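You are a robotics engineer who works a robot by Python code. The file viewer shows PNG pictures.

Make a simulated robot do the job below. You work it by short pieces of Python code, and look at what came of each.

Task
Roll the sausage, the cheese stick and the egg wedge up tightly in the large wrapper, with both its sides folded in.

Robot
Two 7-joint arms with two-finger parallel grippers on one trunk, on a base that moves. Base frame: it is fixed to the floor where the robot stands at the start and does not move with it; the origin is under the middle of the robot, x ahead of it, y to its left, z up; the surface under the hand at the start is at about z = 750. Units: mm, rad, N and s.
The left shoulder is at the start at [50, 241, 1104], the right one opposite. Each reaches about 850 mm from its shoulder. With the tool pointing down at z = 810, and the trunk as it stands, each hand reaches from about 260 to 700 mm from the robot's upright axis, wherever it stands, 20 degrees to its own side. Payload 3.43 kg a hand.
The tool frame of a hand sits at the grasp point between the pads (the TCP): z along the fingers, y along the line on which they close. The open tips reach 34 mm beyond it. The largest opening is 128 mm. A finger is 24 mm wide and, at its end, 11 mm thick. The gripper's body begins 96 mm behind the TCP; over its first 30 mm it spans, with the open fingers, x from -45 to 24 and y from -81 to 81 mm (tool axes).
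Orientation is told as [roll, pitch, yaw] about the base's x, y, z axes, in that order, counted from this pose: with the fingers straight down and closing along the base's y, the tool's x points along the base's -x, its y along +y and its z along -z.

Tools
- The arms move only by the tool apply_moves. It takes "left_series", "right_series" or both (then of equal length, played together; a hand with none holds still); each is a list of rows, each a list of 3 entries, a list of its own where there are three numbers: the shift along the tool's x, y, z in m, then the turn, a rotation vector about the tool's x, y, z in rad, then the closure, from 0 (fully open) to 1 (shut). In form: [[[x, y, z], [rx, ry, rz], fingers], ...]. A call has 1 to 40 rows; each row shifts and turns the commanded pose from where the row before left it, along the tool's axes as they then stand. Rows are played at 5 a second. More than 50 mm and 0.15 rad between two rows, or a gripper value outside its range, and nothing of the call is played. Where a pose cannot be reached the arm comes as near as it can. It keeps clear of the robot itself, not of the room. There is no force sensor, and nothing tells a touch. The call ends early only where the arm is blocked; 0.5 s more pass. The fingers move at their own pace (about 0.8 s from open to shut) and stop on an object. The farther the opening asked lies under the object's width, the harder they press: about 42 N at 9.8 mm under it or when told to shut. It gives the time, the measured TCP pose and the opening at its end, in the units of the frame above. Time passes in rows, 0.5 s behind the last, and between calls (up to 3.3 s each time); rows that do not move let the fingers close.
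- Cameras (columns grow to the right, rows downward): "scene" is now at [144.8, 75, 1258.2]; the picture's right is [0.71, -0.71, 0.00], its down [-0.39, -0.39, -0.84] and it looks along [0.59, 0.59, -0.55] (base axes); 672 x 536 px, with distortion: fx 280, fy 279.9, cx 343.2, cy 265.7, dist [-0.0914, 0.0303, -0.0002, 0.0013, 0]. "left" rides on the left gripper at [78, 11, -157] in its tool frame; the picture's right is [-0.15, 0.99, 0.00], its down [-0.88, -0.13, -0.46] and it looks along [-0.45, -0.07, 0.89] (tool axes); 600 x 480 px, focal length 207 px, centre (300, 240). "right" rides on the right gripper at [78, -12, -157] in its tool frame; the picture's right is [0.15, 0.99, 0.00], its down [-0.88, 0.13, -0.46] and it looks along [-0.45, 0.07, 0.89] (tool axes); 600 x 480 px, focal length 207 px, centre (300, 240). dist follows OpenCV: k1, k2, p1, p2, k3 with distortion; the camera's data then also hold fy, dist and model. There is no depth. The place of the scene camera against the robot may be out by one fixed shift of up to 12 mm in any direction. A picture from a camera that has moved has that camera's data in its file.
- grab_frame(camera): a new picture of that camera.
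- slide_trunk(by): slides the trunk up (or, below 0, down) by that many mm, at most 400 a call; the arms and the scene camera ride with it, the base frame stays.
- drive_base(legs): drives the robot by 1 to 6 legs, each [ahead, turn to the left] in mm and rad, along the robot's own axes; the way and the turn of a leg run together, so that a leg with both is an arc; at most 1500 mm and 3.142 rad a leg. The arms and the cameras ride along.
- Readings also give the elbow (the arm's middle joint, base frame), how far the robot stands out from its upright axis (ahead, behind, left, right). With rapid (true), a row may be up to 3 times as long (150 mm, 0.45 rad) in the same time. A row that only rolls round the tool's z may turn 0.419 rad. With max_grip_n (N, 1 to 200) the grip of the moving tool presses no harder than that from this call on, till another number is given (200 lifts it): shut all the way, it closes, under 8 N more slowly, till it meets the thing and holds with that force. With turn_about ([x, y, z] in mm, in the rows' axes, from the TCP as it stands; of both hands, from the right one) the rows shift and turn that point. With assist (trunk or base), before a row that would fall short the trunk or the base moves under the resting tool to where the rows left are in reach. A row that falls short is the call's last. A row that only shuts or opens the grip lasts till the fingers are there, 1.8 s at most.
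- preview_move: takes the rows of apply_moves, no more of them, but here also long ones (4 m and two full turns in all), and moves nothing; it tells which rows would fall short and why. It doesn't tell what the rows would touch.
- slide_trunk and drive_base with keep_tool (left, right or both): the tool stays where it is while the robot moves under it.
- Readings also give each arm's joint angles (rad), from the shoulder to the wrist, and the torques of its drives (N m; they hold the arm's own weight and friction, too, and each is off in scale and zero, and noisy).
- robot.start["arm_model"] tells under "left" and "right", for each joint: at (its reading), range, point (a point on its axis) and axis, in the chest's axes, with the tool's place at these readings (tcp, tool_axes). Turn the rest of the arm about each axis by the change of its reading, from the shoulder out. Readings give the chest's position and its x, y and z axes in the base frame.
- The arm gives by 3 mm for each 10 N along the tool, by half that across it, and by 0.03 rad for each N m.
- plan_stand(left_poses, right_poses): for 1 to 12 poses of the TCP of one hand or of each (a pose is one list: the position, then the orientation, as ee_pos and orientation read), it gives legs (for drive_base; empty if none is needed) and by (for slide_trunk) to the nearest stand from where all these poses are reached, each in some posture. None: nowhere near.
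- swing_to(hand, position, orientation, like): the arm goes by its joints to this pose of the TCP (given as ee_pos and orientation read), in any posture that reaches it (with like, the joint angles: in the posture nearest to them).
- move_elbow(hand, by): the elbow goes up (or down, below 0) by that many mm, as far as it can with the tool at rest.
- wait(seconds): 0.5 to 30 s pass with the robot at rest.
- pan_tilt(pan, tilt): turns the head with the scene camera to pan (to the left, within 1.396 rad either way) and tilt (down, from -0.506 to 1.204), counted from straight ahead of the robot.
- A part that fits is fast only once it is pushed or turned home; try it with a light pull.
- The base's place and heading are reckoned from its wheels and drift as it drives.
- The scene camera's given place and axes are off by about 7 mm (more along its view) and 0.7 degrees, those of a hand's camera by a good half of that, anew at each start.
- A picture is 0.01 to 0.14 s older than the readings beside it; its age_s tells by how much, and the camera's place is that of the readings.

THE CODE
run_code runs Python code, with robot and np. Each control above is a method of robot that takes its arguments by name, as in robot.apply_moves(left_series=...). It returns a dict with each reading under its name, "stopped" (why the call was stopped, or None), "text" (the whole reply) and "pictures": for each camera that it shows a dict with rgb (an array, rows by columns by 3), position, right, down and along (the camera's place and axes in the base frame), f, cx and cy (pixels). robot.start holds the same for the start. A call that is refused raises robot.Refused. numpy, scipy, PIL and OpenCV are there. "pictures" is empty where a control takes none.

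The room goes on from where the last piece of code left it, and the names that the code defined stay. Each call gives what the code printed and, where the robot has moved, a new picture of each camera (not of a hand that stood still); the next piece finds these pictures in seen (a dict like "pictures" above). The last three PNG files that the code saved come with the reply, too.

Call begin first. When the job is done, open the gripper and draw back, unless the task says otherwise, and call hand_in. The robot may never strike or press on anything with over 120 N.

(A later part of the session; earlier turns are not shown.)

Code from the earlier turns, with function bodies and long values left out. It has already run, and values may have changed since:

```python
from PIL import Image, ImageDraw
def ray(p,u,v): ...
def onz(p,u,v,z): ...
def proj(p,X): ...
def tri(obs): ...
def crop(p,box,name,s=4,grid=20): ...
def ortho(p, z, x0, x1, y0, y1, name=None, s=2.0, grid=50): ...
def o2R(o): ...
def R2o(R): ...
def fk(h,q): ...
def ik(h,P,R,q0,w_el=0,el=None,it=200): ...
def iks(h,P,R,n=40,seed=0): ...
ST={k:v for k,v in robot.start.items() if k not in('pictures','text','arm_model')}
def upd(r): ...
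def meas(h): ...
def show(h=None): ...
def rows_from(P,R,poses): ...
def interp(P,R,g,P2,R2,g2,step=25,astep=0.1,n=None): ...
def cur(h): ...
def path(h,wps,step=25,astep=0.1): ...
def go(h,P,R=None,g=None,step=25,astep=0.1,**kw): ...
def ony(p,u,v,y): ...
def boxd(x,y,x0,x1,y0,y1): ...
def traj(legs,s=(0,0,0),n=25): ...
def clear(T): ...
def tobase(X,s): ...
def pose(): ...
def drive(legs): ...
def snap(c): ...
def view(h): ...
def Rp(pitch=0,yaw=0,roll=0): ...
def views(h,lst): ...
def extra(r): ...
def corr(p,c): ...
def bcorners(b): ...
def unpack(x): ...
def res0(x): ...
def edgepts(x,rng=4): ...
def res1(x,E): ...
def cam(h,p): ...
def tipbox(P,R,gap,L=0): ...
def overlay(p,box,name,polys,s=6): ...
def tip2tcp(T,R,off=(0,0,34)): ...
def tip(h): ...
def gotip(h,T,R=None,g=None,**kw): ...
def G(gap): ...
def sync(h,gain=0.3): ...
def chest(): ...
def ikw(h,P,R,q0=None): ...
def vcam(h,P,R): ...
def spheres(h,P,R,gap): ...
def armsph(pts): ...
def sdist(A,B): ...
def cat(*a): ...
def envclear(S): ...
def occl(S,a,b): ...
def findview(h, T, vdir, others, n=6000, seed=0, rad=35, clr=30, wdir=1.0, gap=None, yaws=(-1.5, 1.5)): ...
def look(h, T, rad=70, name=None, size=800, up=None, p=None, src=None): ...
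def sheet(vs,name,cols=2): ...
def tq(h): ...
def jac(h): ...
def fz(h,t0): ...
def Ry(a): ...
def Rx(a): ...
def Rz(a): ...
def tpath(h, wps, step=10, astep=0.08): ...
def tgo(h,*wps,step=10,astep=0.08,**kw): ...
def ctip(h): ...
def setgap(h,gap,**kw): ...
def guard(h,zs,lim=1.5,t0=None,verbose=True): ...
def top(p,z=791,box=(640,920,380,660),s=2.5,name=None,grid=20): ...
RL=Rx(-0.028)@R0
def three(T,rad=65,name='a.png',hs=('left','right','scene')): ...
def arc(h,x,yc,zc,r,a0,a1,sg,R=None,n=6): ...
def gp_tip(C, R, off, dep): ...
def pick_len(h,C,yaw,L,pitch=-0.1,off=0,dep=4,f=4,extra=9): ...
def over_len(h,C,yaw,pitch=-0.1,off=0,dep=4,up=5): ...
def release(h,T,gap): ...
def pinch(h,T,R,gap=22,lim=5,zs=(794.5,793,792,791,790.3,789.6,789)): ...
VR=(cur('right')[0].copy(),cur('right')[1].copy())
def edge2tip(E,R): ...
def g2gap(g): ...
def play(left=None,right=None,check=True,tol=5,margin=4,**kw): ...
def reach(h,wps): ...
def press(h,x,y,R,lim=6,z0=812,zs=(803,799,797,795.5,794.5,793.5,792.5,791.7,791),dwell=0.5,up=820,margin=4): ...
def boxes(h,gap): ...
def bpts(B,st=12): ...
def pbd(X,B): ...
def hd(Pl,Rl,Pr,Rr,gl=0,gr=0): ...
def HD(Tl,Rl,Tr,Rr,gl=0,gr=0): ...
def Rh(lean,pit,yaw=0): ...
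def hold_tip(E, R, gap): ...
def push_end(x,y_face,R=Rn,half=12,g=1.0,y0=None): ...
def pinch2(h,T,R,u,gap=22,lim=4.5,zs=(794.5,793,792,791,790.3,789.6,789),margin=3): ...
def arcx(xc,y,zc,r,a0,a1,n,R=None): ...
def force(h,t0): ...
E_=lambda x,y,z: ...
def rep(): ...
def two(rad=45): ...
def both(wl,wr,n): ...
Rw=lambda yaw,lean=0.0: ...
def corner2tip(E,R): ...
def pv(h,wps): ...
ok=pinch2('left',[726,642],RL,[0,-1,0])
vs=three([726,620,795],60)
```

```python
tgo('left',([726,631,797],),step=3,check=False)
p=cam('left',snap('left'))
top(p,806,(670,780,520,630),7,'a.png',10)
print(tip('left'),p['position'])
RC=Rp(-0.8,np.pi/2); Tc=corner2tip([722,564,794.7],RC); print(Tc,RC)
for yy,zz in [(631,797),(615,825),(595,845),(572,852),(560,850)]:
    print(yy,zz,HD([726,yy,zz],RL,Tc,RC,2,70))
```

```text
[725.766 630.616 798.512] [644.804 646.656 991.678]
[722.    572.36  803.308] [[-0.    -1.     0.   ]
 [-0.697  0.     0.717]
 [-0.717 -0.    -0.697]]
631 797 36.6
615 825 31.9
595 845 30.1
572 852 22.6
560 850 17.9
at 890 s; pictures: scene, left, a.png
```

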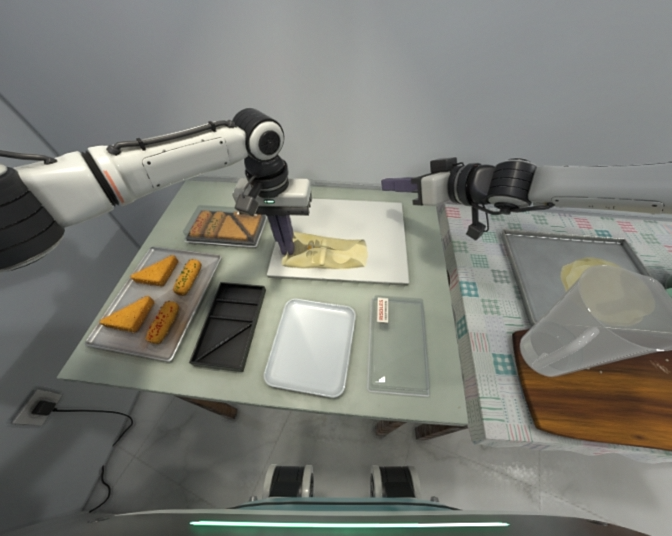

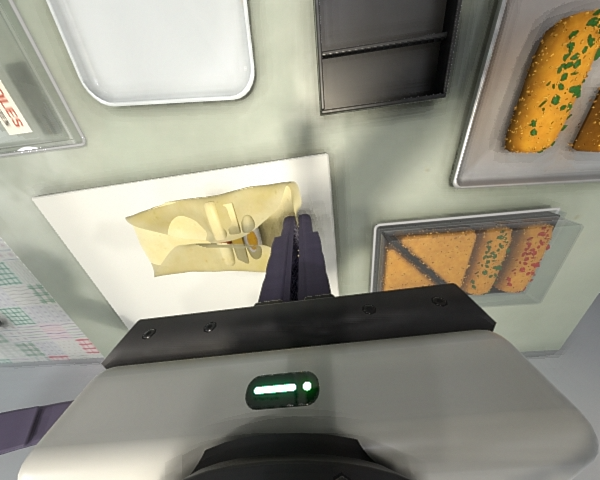

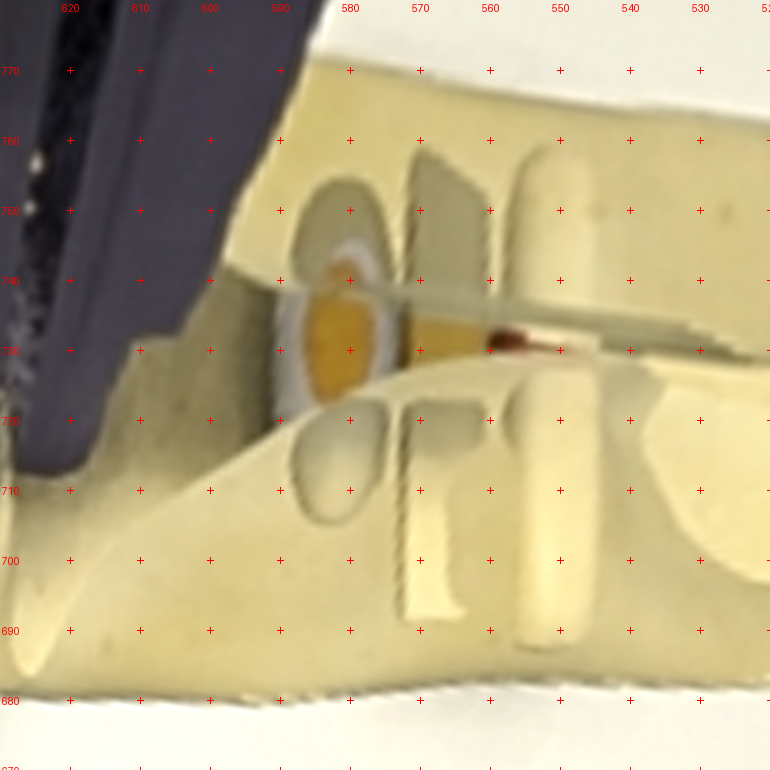

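```python
Tc=corner2tip([724.5,565,794.7],RC)
up=np.array([0,-10,35.])
tgo('right',([770,480,860],Rp(-0.95,1.4),G(104)),(Tc+up,RC,G(104)),step=20,astep=0.1,max_grip_n=200)
print(tip('right'),ST['right_orientation'],ST['right_finger_gap'])
vs=three([724,570,800],80); sheet(vs,'a.png')
```

```text
[723.699 562.79  839.212] [-0.003, -0.8, 1.575] 104.1
at 893 s; pictures: scene, right, a.png
```

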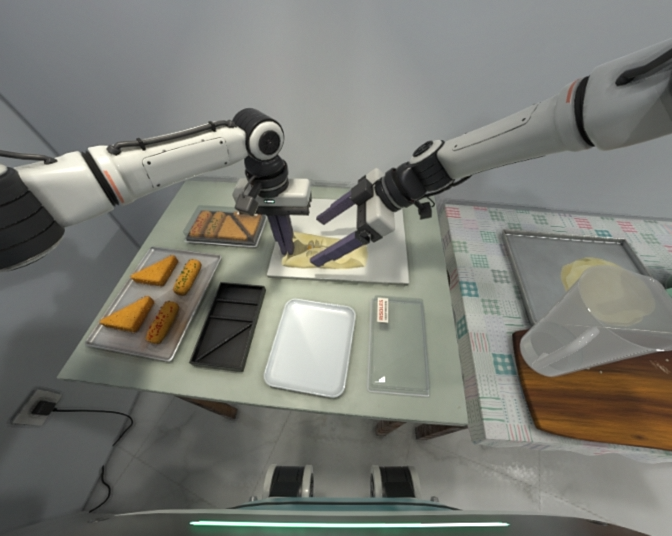

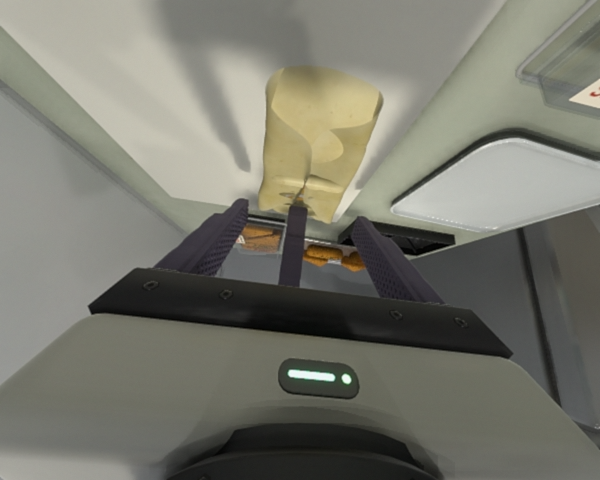

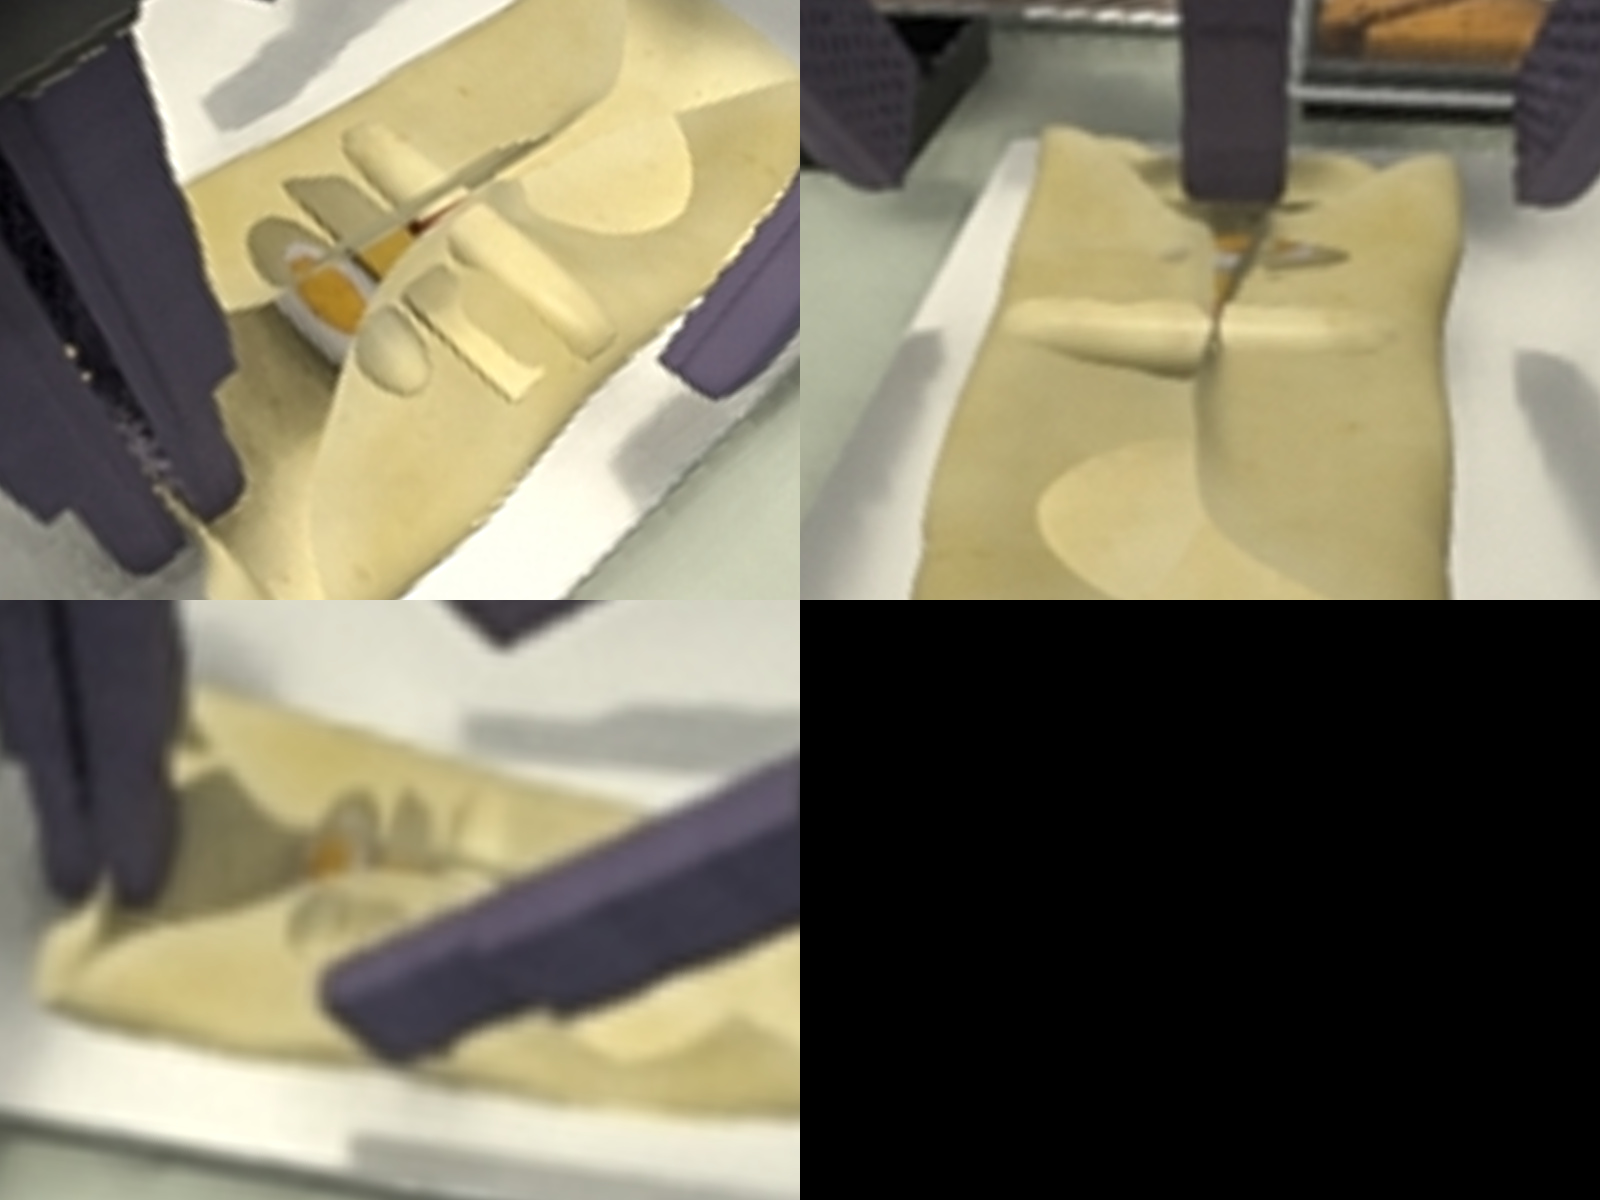

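```python
sync('right')
tgo('right',(Tc+[0,0,8],RC),(Tc,RC),step=6)
print(tip('right'))
setgap('right',90,max_grip_n=3); setgap('right',78); setgap('right',60); upd(robot.wait(seconds=0.6))
print(tip('right'),ST['right_finger_gap'],ST['left_finger_gap'])
vs=three([724,570,800],70); sheet(vs,'a.png')
```

```text
[724.309 573.438 803.961]
[724.394 573.385 804.41 ] 71.1 2.4
at 900 s; pictures: scene, right, a.png
```

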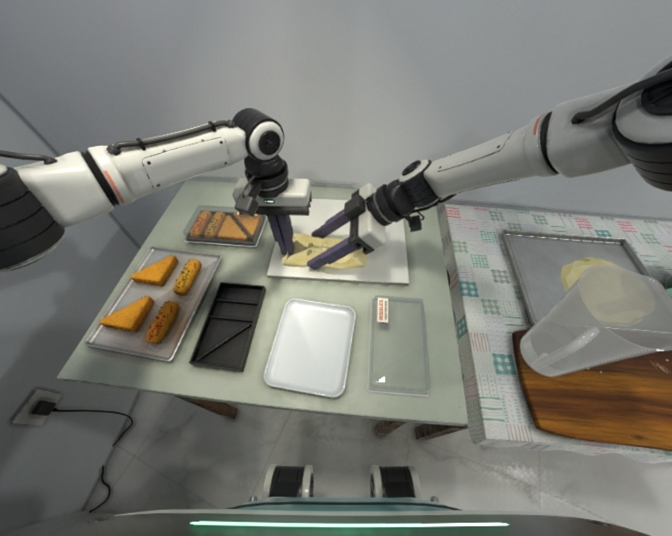

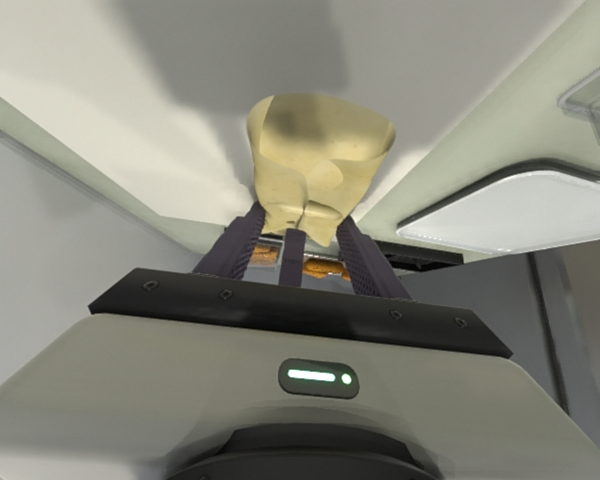

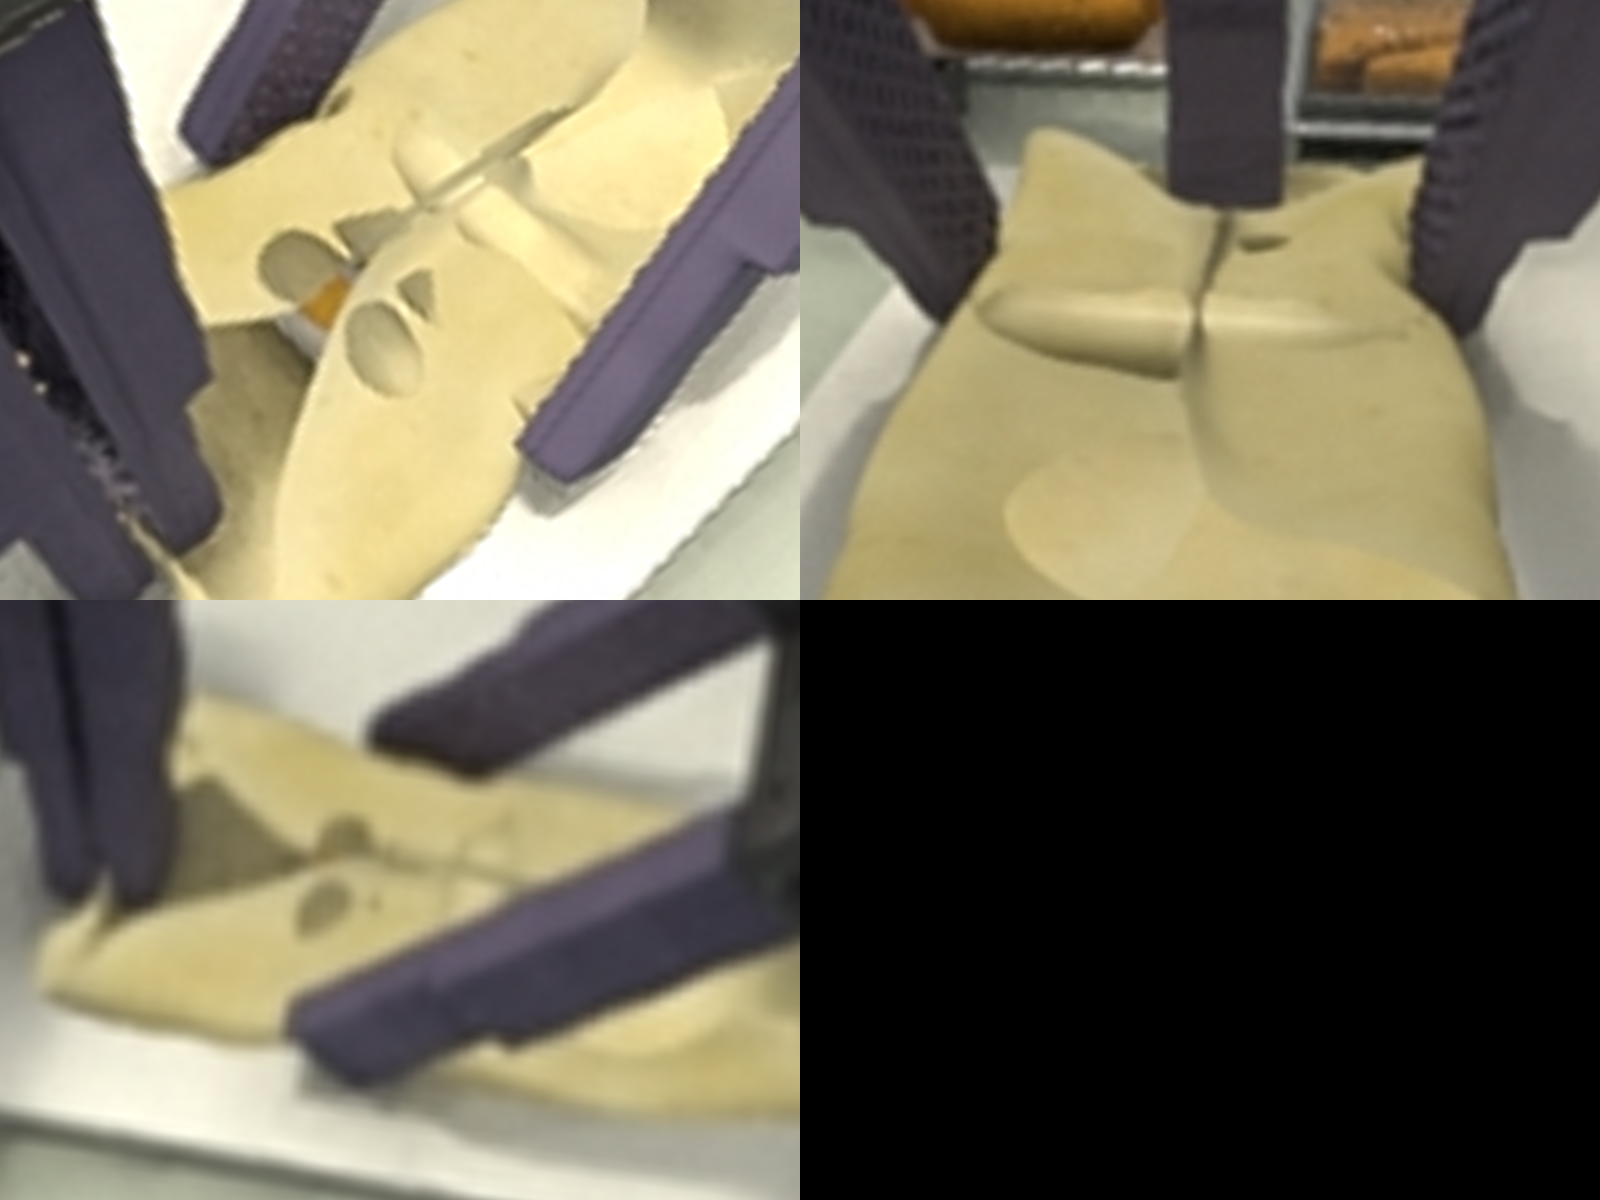

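```python
sync('left'); tL0=tq('left'); tR0=tq('right')
def A(a,r,yc=572.5,zc=793.,x=726): 
    a=np.radians(a); return ([x,yc+r*np.cos(a),zc+r*np.sin(a)],RL)
tgo('left',A(15,58),A(30,57.5),A(43,57),A(55,56.5),step=5,check=False)
print(tip('left'),force('left',tL0),force('right',tR0),ST['left_finger_gap'],ST['right_finger_gap'])
vs=three([724,575,805],65); sheet(vs,'a.png')
```

```text
[725.966 604.416 838.912] [ 0.8 -0.2  0.2] [-0.6 -0.4  0.6] 2.4 71.1
at 903 s; pictures: scene, left, a.png
```

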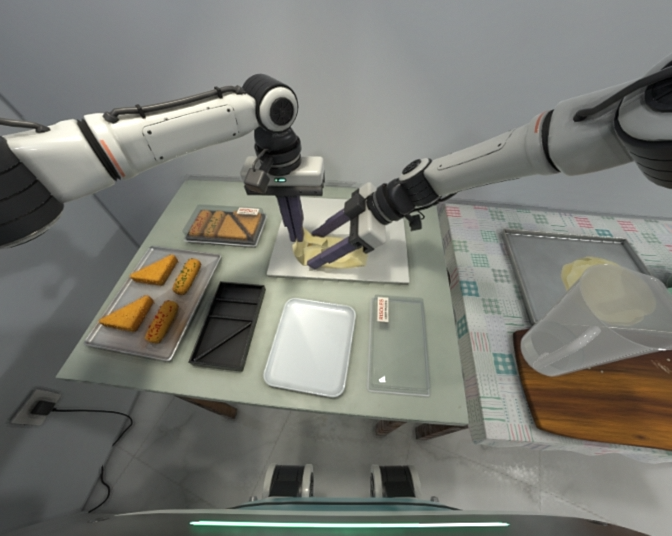

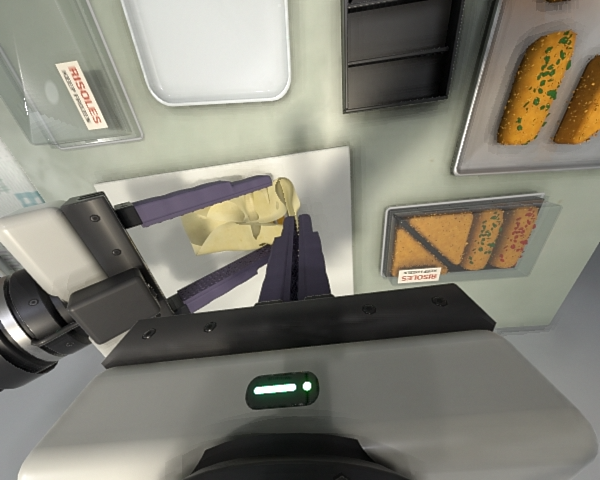

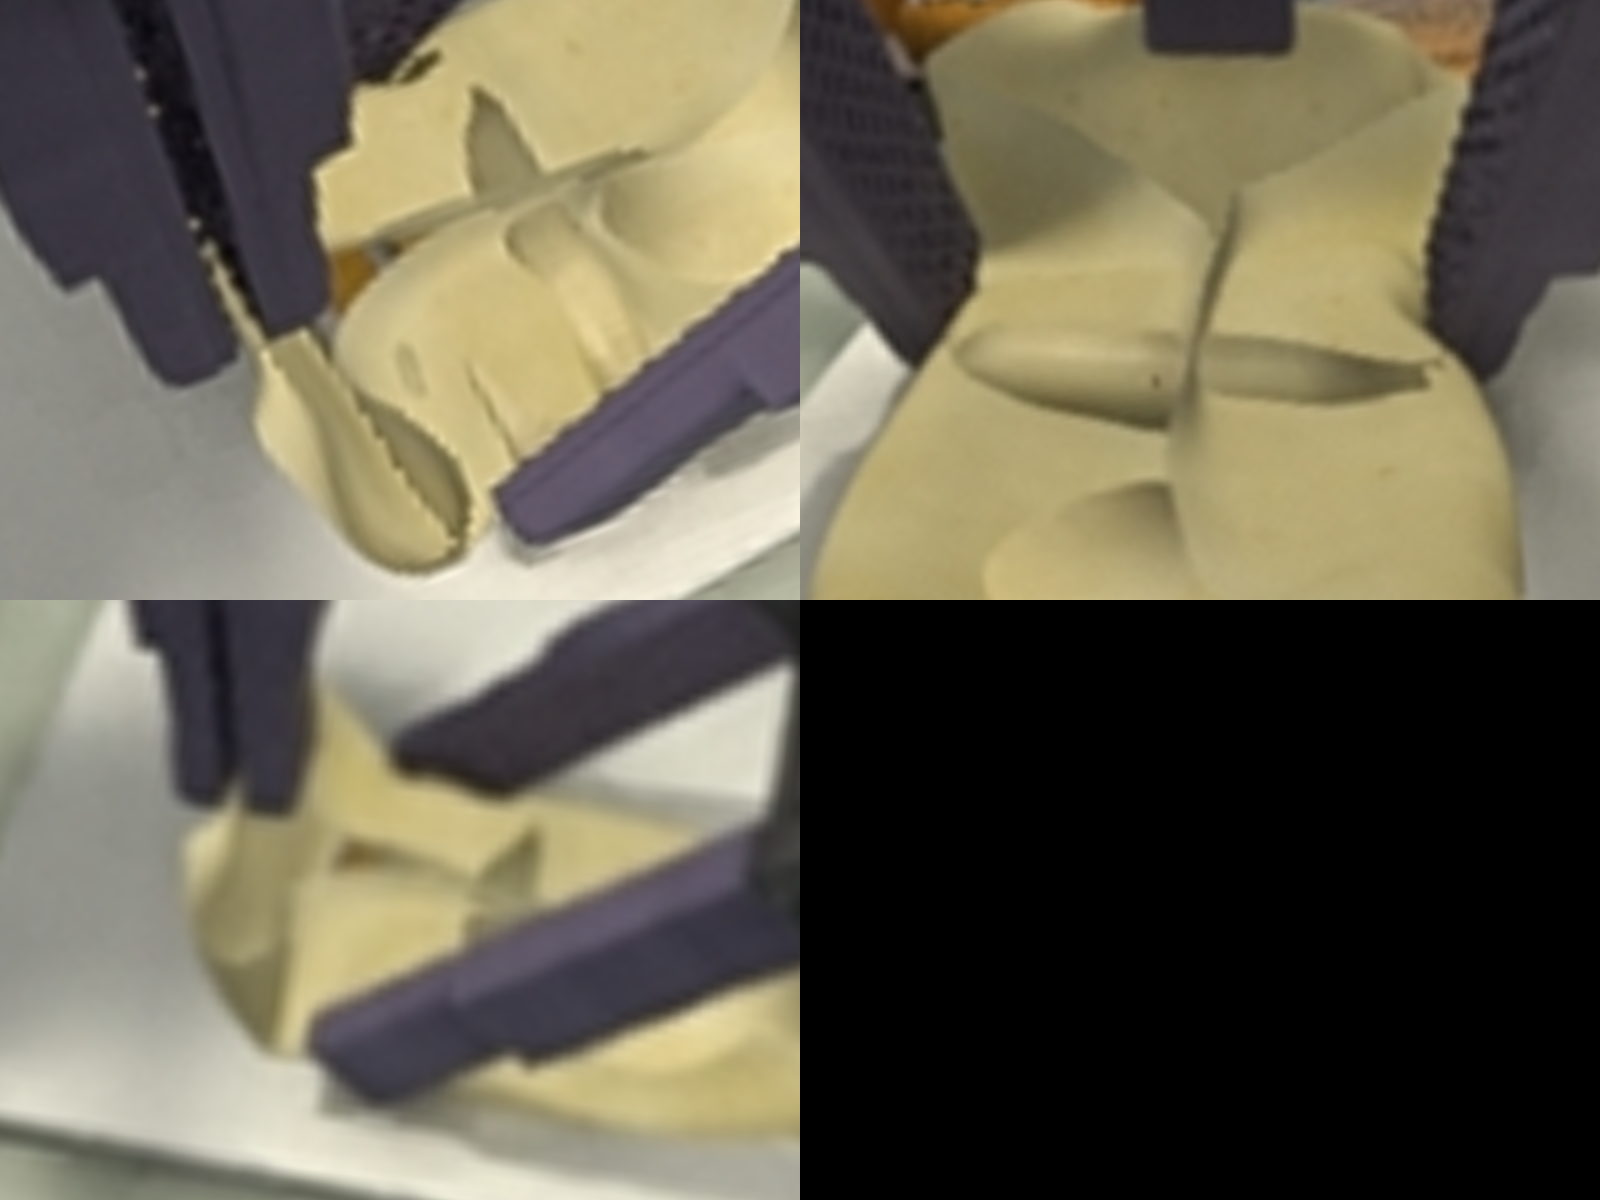

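```python
for a,r in ((65,56.5),(75,56.5),(85,56.5)):
    tgo('left',A(a,r),step=4,check=False)
    print(a,tip('left'),force('left',tL0),force('right',tR0),ST['left_finger_gap'],ST['right_finger_gap'])
vs=three([724,572,812],65); sheet(vs,'a.png')
```

```text
65 [725.868 595.584 844.11 ] [ 0.7 -0.1  0.6] [-0.4 -0.   0.4] 2.4 71.1
75 [726.866 586.084 847.31 ] [ 0.8 -0.1  0.7] [-0.7 -0.6  0.4] 2.4 71.1
85 [724.666 575.784 848.41 ] [0.5 0.  0.3] [-0.5  0.7 -0.3] 2.4 71.1
at 906 s; pictures: scene, left, a.png
```

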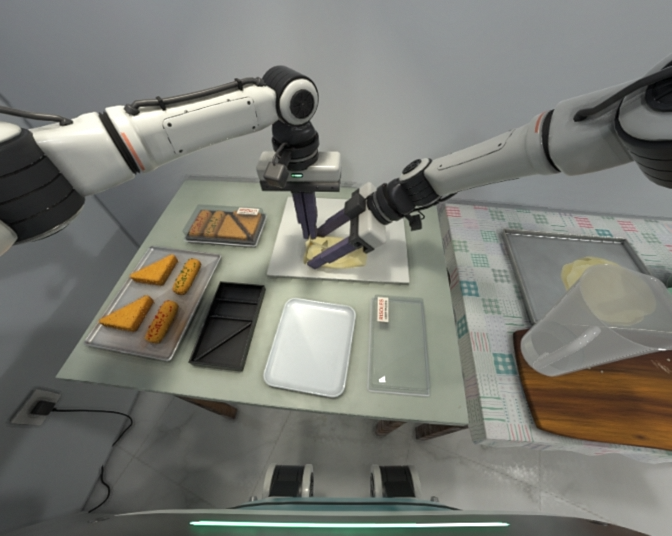

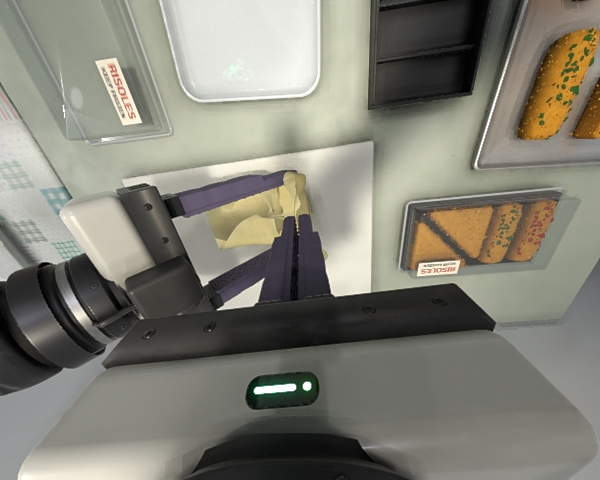

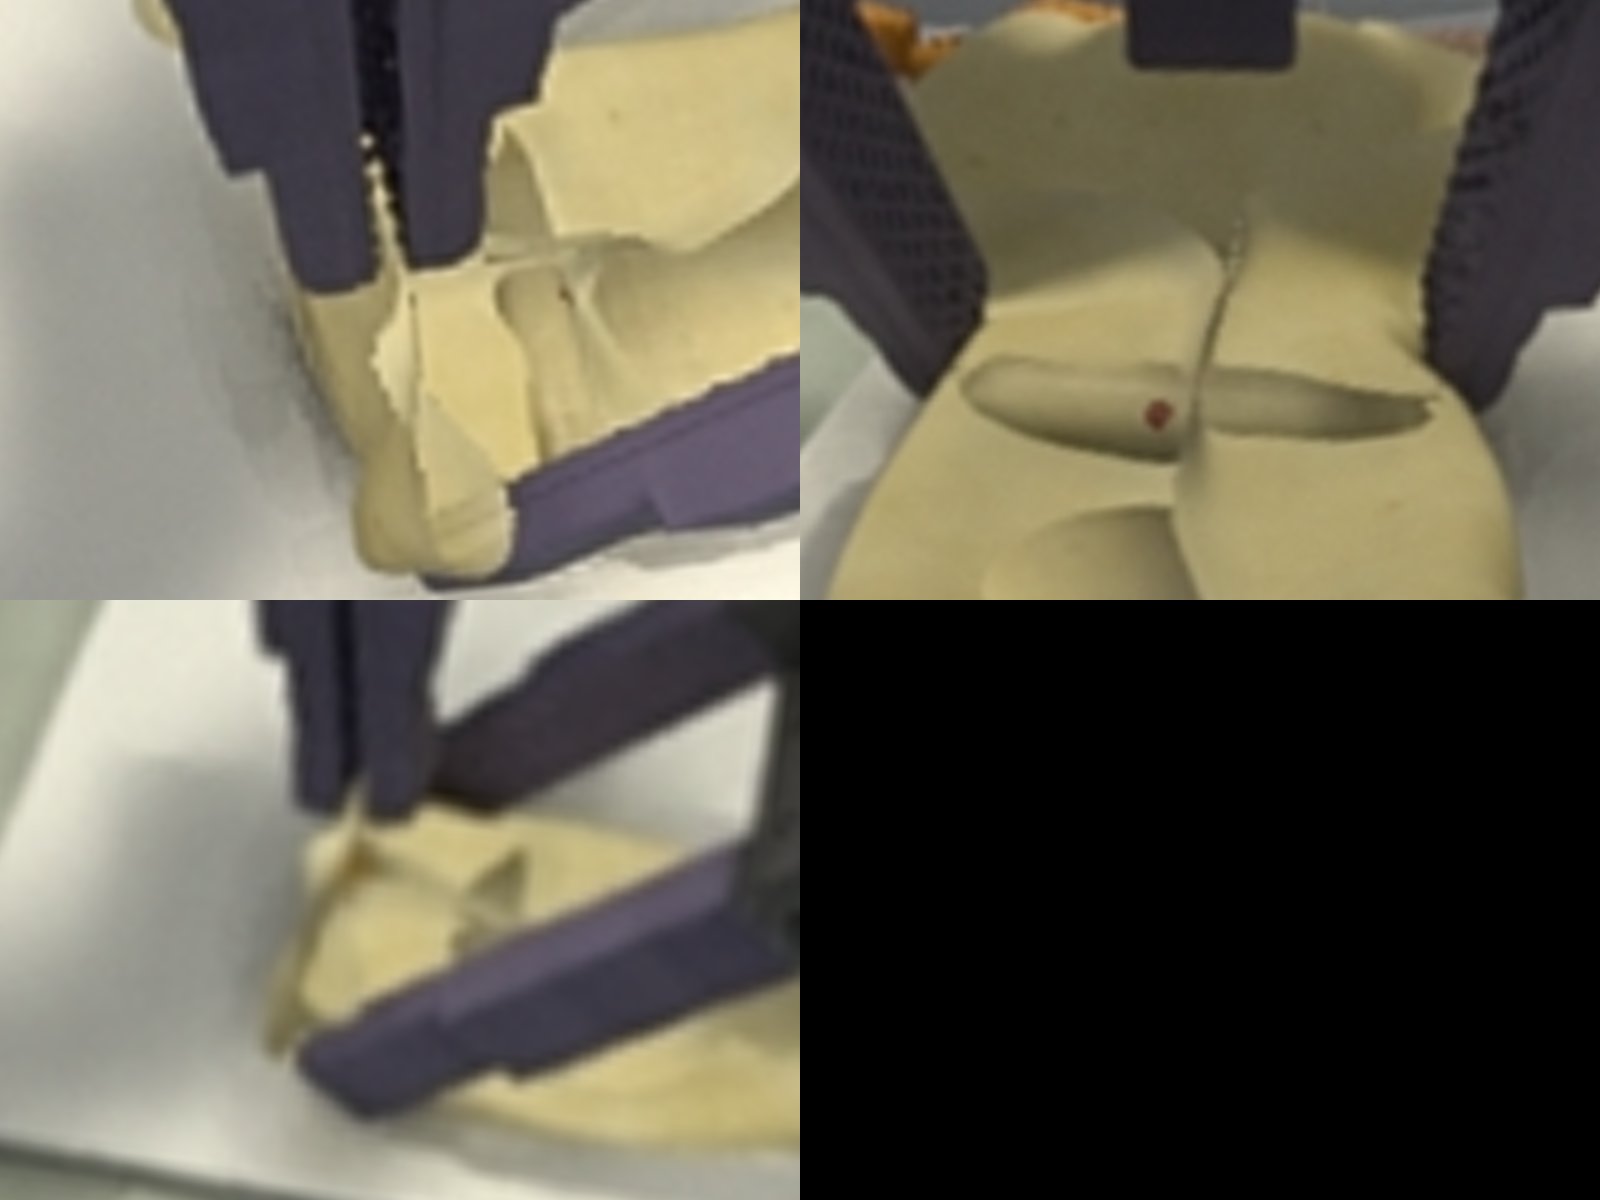

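```python
def mark(v,pts,col=(255,0,0)):
    im=Image.fromarray(v['rgb']) if isinstance(v['rgb'],np.ndarray) else v['rgb']; d=ImageDraw.Draw(im)
    for P in pts:
        u=proj(v,P)[0]; d.ellipse([u[0]-2,u[1]-2,u[0]+2,u[1]+2],fill=col); d.text((u[0]+4,u[1]-5),'%d,%d'%(P[1],P[2]),fill=col)
    return im
vs=[look('left',[724,572,812],50),look('right',[724,572,812],50),look('scene',[724,572,812],60)]
pts=[[728,y,z] for y in (565,580) for z in (806,816,826)]
sheet([mark(v,pts) for v in vs],'a.png')
print([v['position'] for v in vs])
```

```text
[array([ 644.31 ,  592.544, 1043.685]), array([736.322, 382.685, 886.357]), array([ 329.9,  488.9, 1294. ])]
at 906 s; pictures: a.png
```

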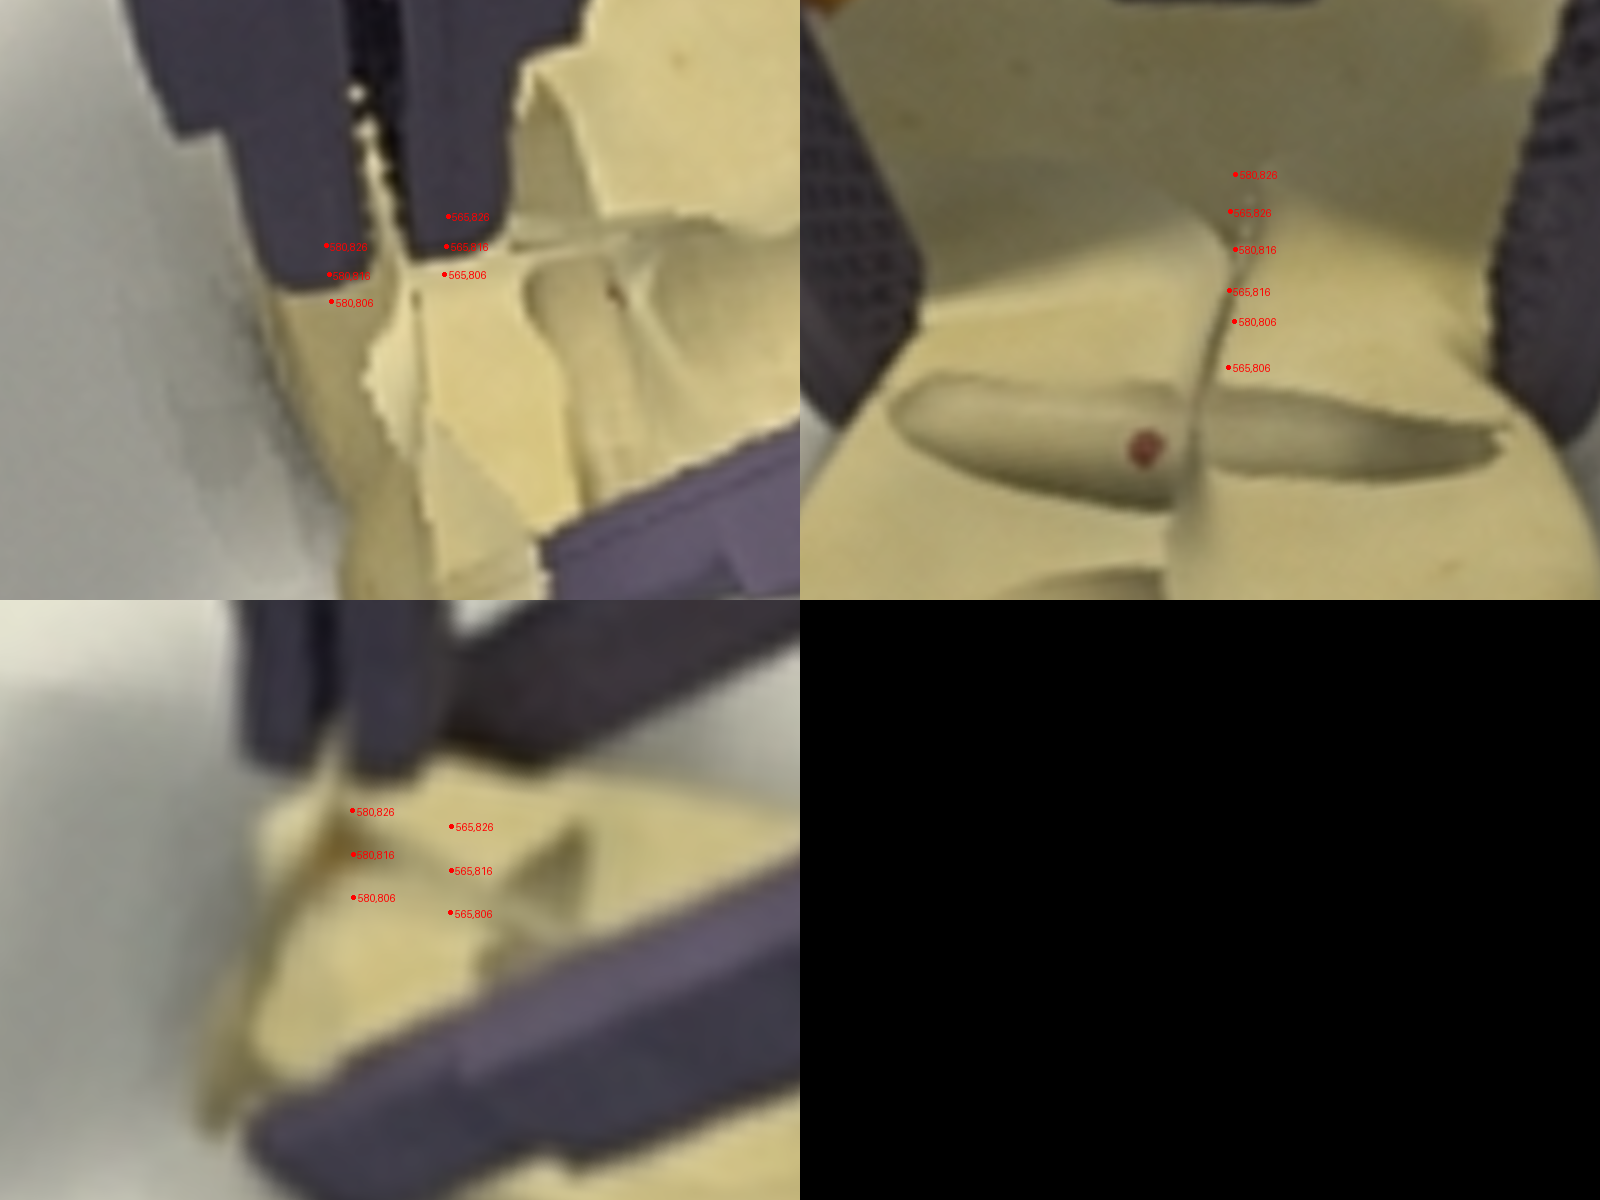

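```python
for a,r in ((92,57),(100,57),(107,56.5)):
    tgo('left',A(a,r),step=4,check=False)
    print(a,tip('left'),force('left',tL0),force('right',tR0),ST['left_finger_gap'],ST['right_finger_gap'])
vs=[look('left',[724,572,812],60),look('right',[724,572,812],60),look('scene',[724,572,812],70)]
sheet([mark(v,pts) for v in vs],'a.png')
```

```text
92 [726.966 568.884 848.21 ] [ 1.  -0.8 -0.2] [-1.5 -0.4  0.6] 2.4 71.1
100 [726.066 561.184 849.21 ] [ 0.1 -0.5  0.6] [-1.2 -0.1  0.2] 2.4 71.1
107 [727.566 554.284 846.11 ] [ 0.4 -1.   0.6] [-0.5  0.5 -1.1] 2.4 71.1
at 908 s; pictures: scene, left, a.png
```

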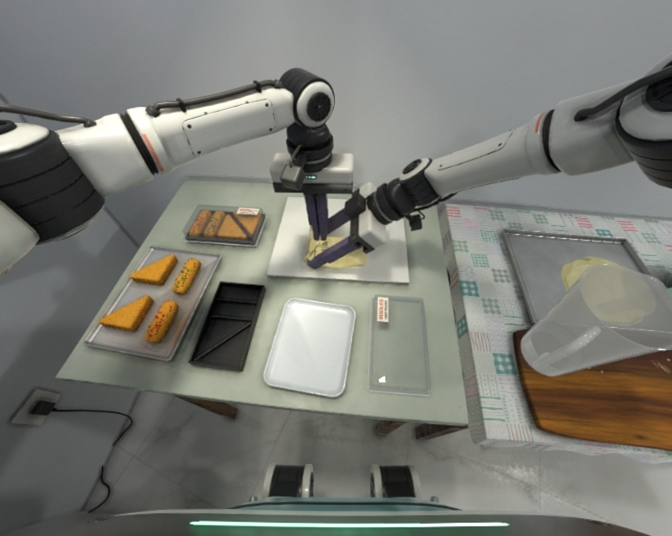

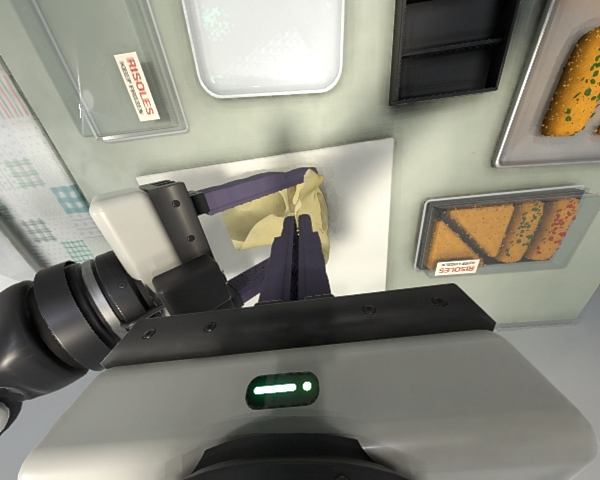

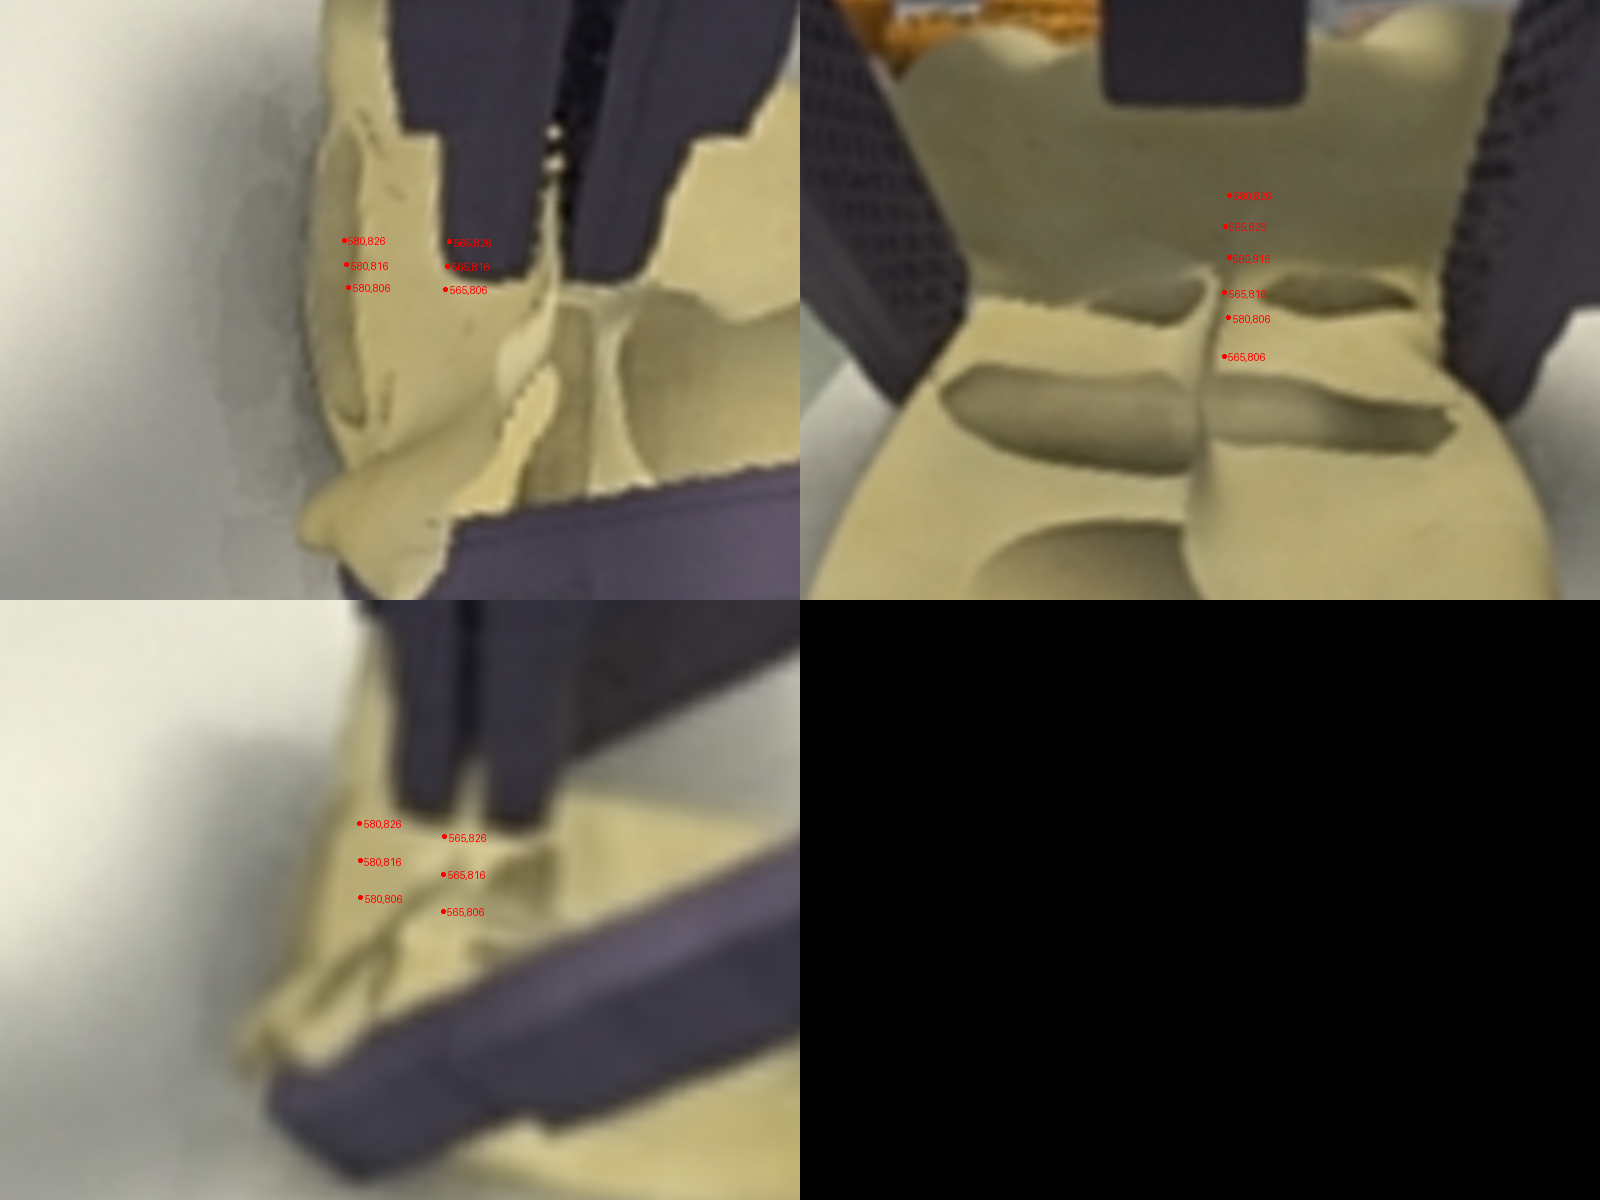

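```python
p=snap('right'); Image.fromarray(p['rgb']).save('b.png')
v=look('right',[724,570,800],70); Image.fromarray(v['rgb']).save('a.png')
def avgf(n=6):
    L=[];R=[]
    for i in range(n):
        upd(robot.wait(seconds=0.5)); L.append(force('left',tL0)); R.append(force('right',tR0))
    return np.round(np.mean(L,0),2),np.round(np.std(L,0),2),np.round(np.mean(R,0),2),np.round(np.std(R,0),2)
print(avgf())
print(tip('right'),ST['right_orientation'])
```

```text
(array([ 0.3 , -0.73,  0.92]), array([0.08, 0.19, 0.11]), array([-0.55,  1.78, -1.55]), array([0.43, 0.36, 0.43]))
[724.494 573.985 804.11 ] [-0.005, -0.804, 1.578]
at 911 s; pictures: scene, b.png, a.png
```

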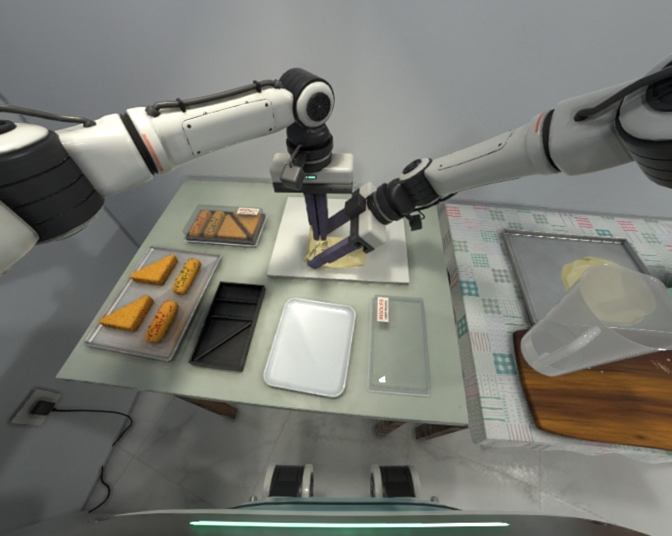

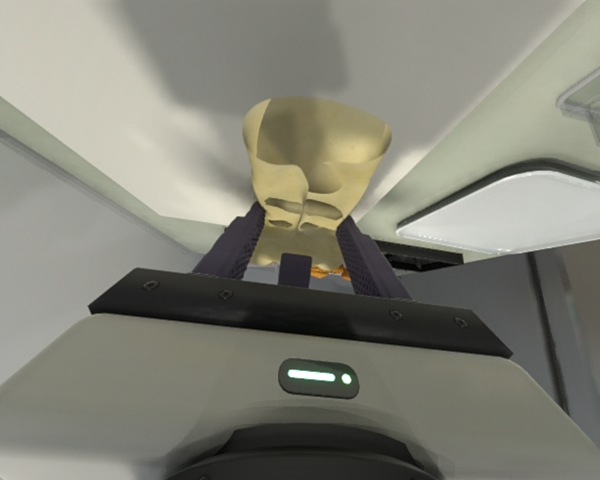

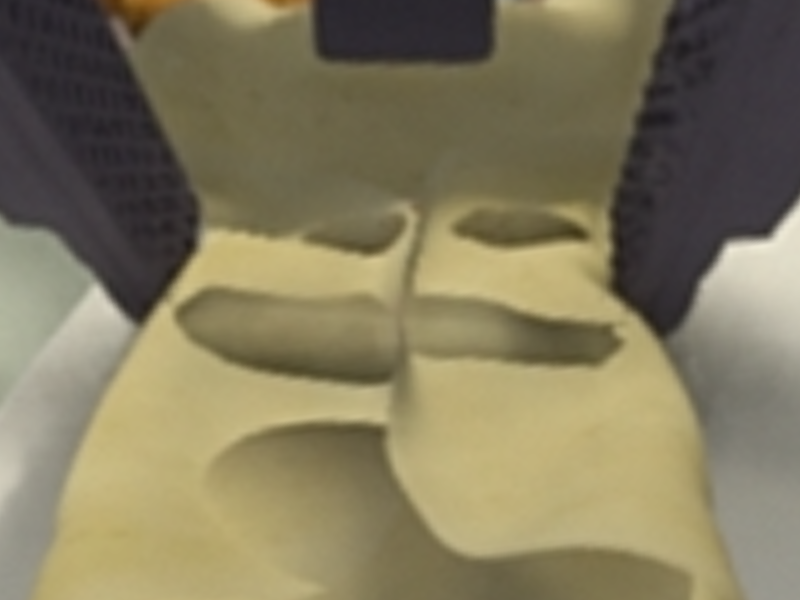

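```python
ims=[]
for a,r in ((98,58.5),(96,60.5),(96,62.5)):
    tgo('left',A(a,r),step=3,check=False)
    f=avgf(3); print(a,r,tip('left'),f[0],f[2],ST['left_finger_gap'],ST['right_finger_gap'])
    ims+= [mark(look('left',[724,572,812],50),pts),mark(look('right',[724,572,812],50),pts)]
    if np.linalg.norm(f[0])>1.7: break
sheet(ims,'a.png')
```

```text
98 58.5 [726.666 563.384 849.71 ] [ 0.47 -0.63  0.63] [-0.6   0.47 -0.83] 2.4 71.1
96 60.5 [726.066 565.884 852.61 ] [ 0.4  -0.63  0.93] [-0.4   0.77 -2.33] 2.4 71.1
96 62.5 [726.966 566.184 854.61 ] [ 0.4  -0.4   1.13] [-1.1   0.57 -1.3 ] 2.4 70.6
at 919 s; pictures: scene, left, a.png
```

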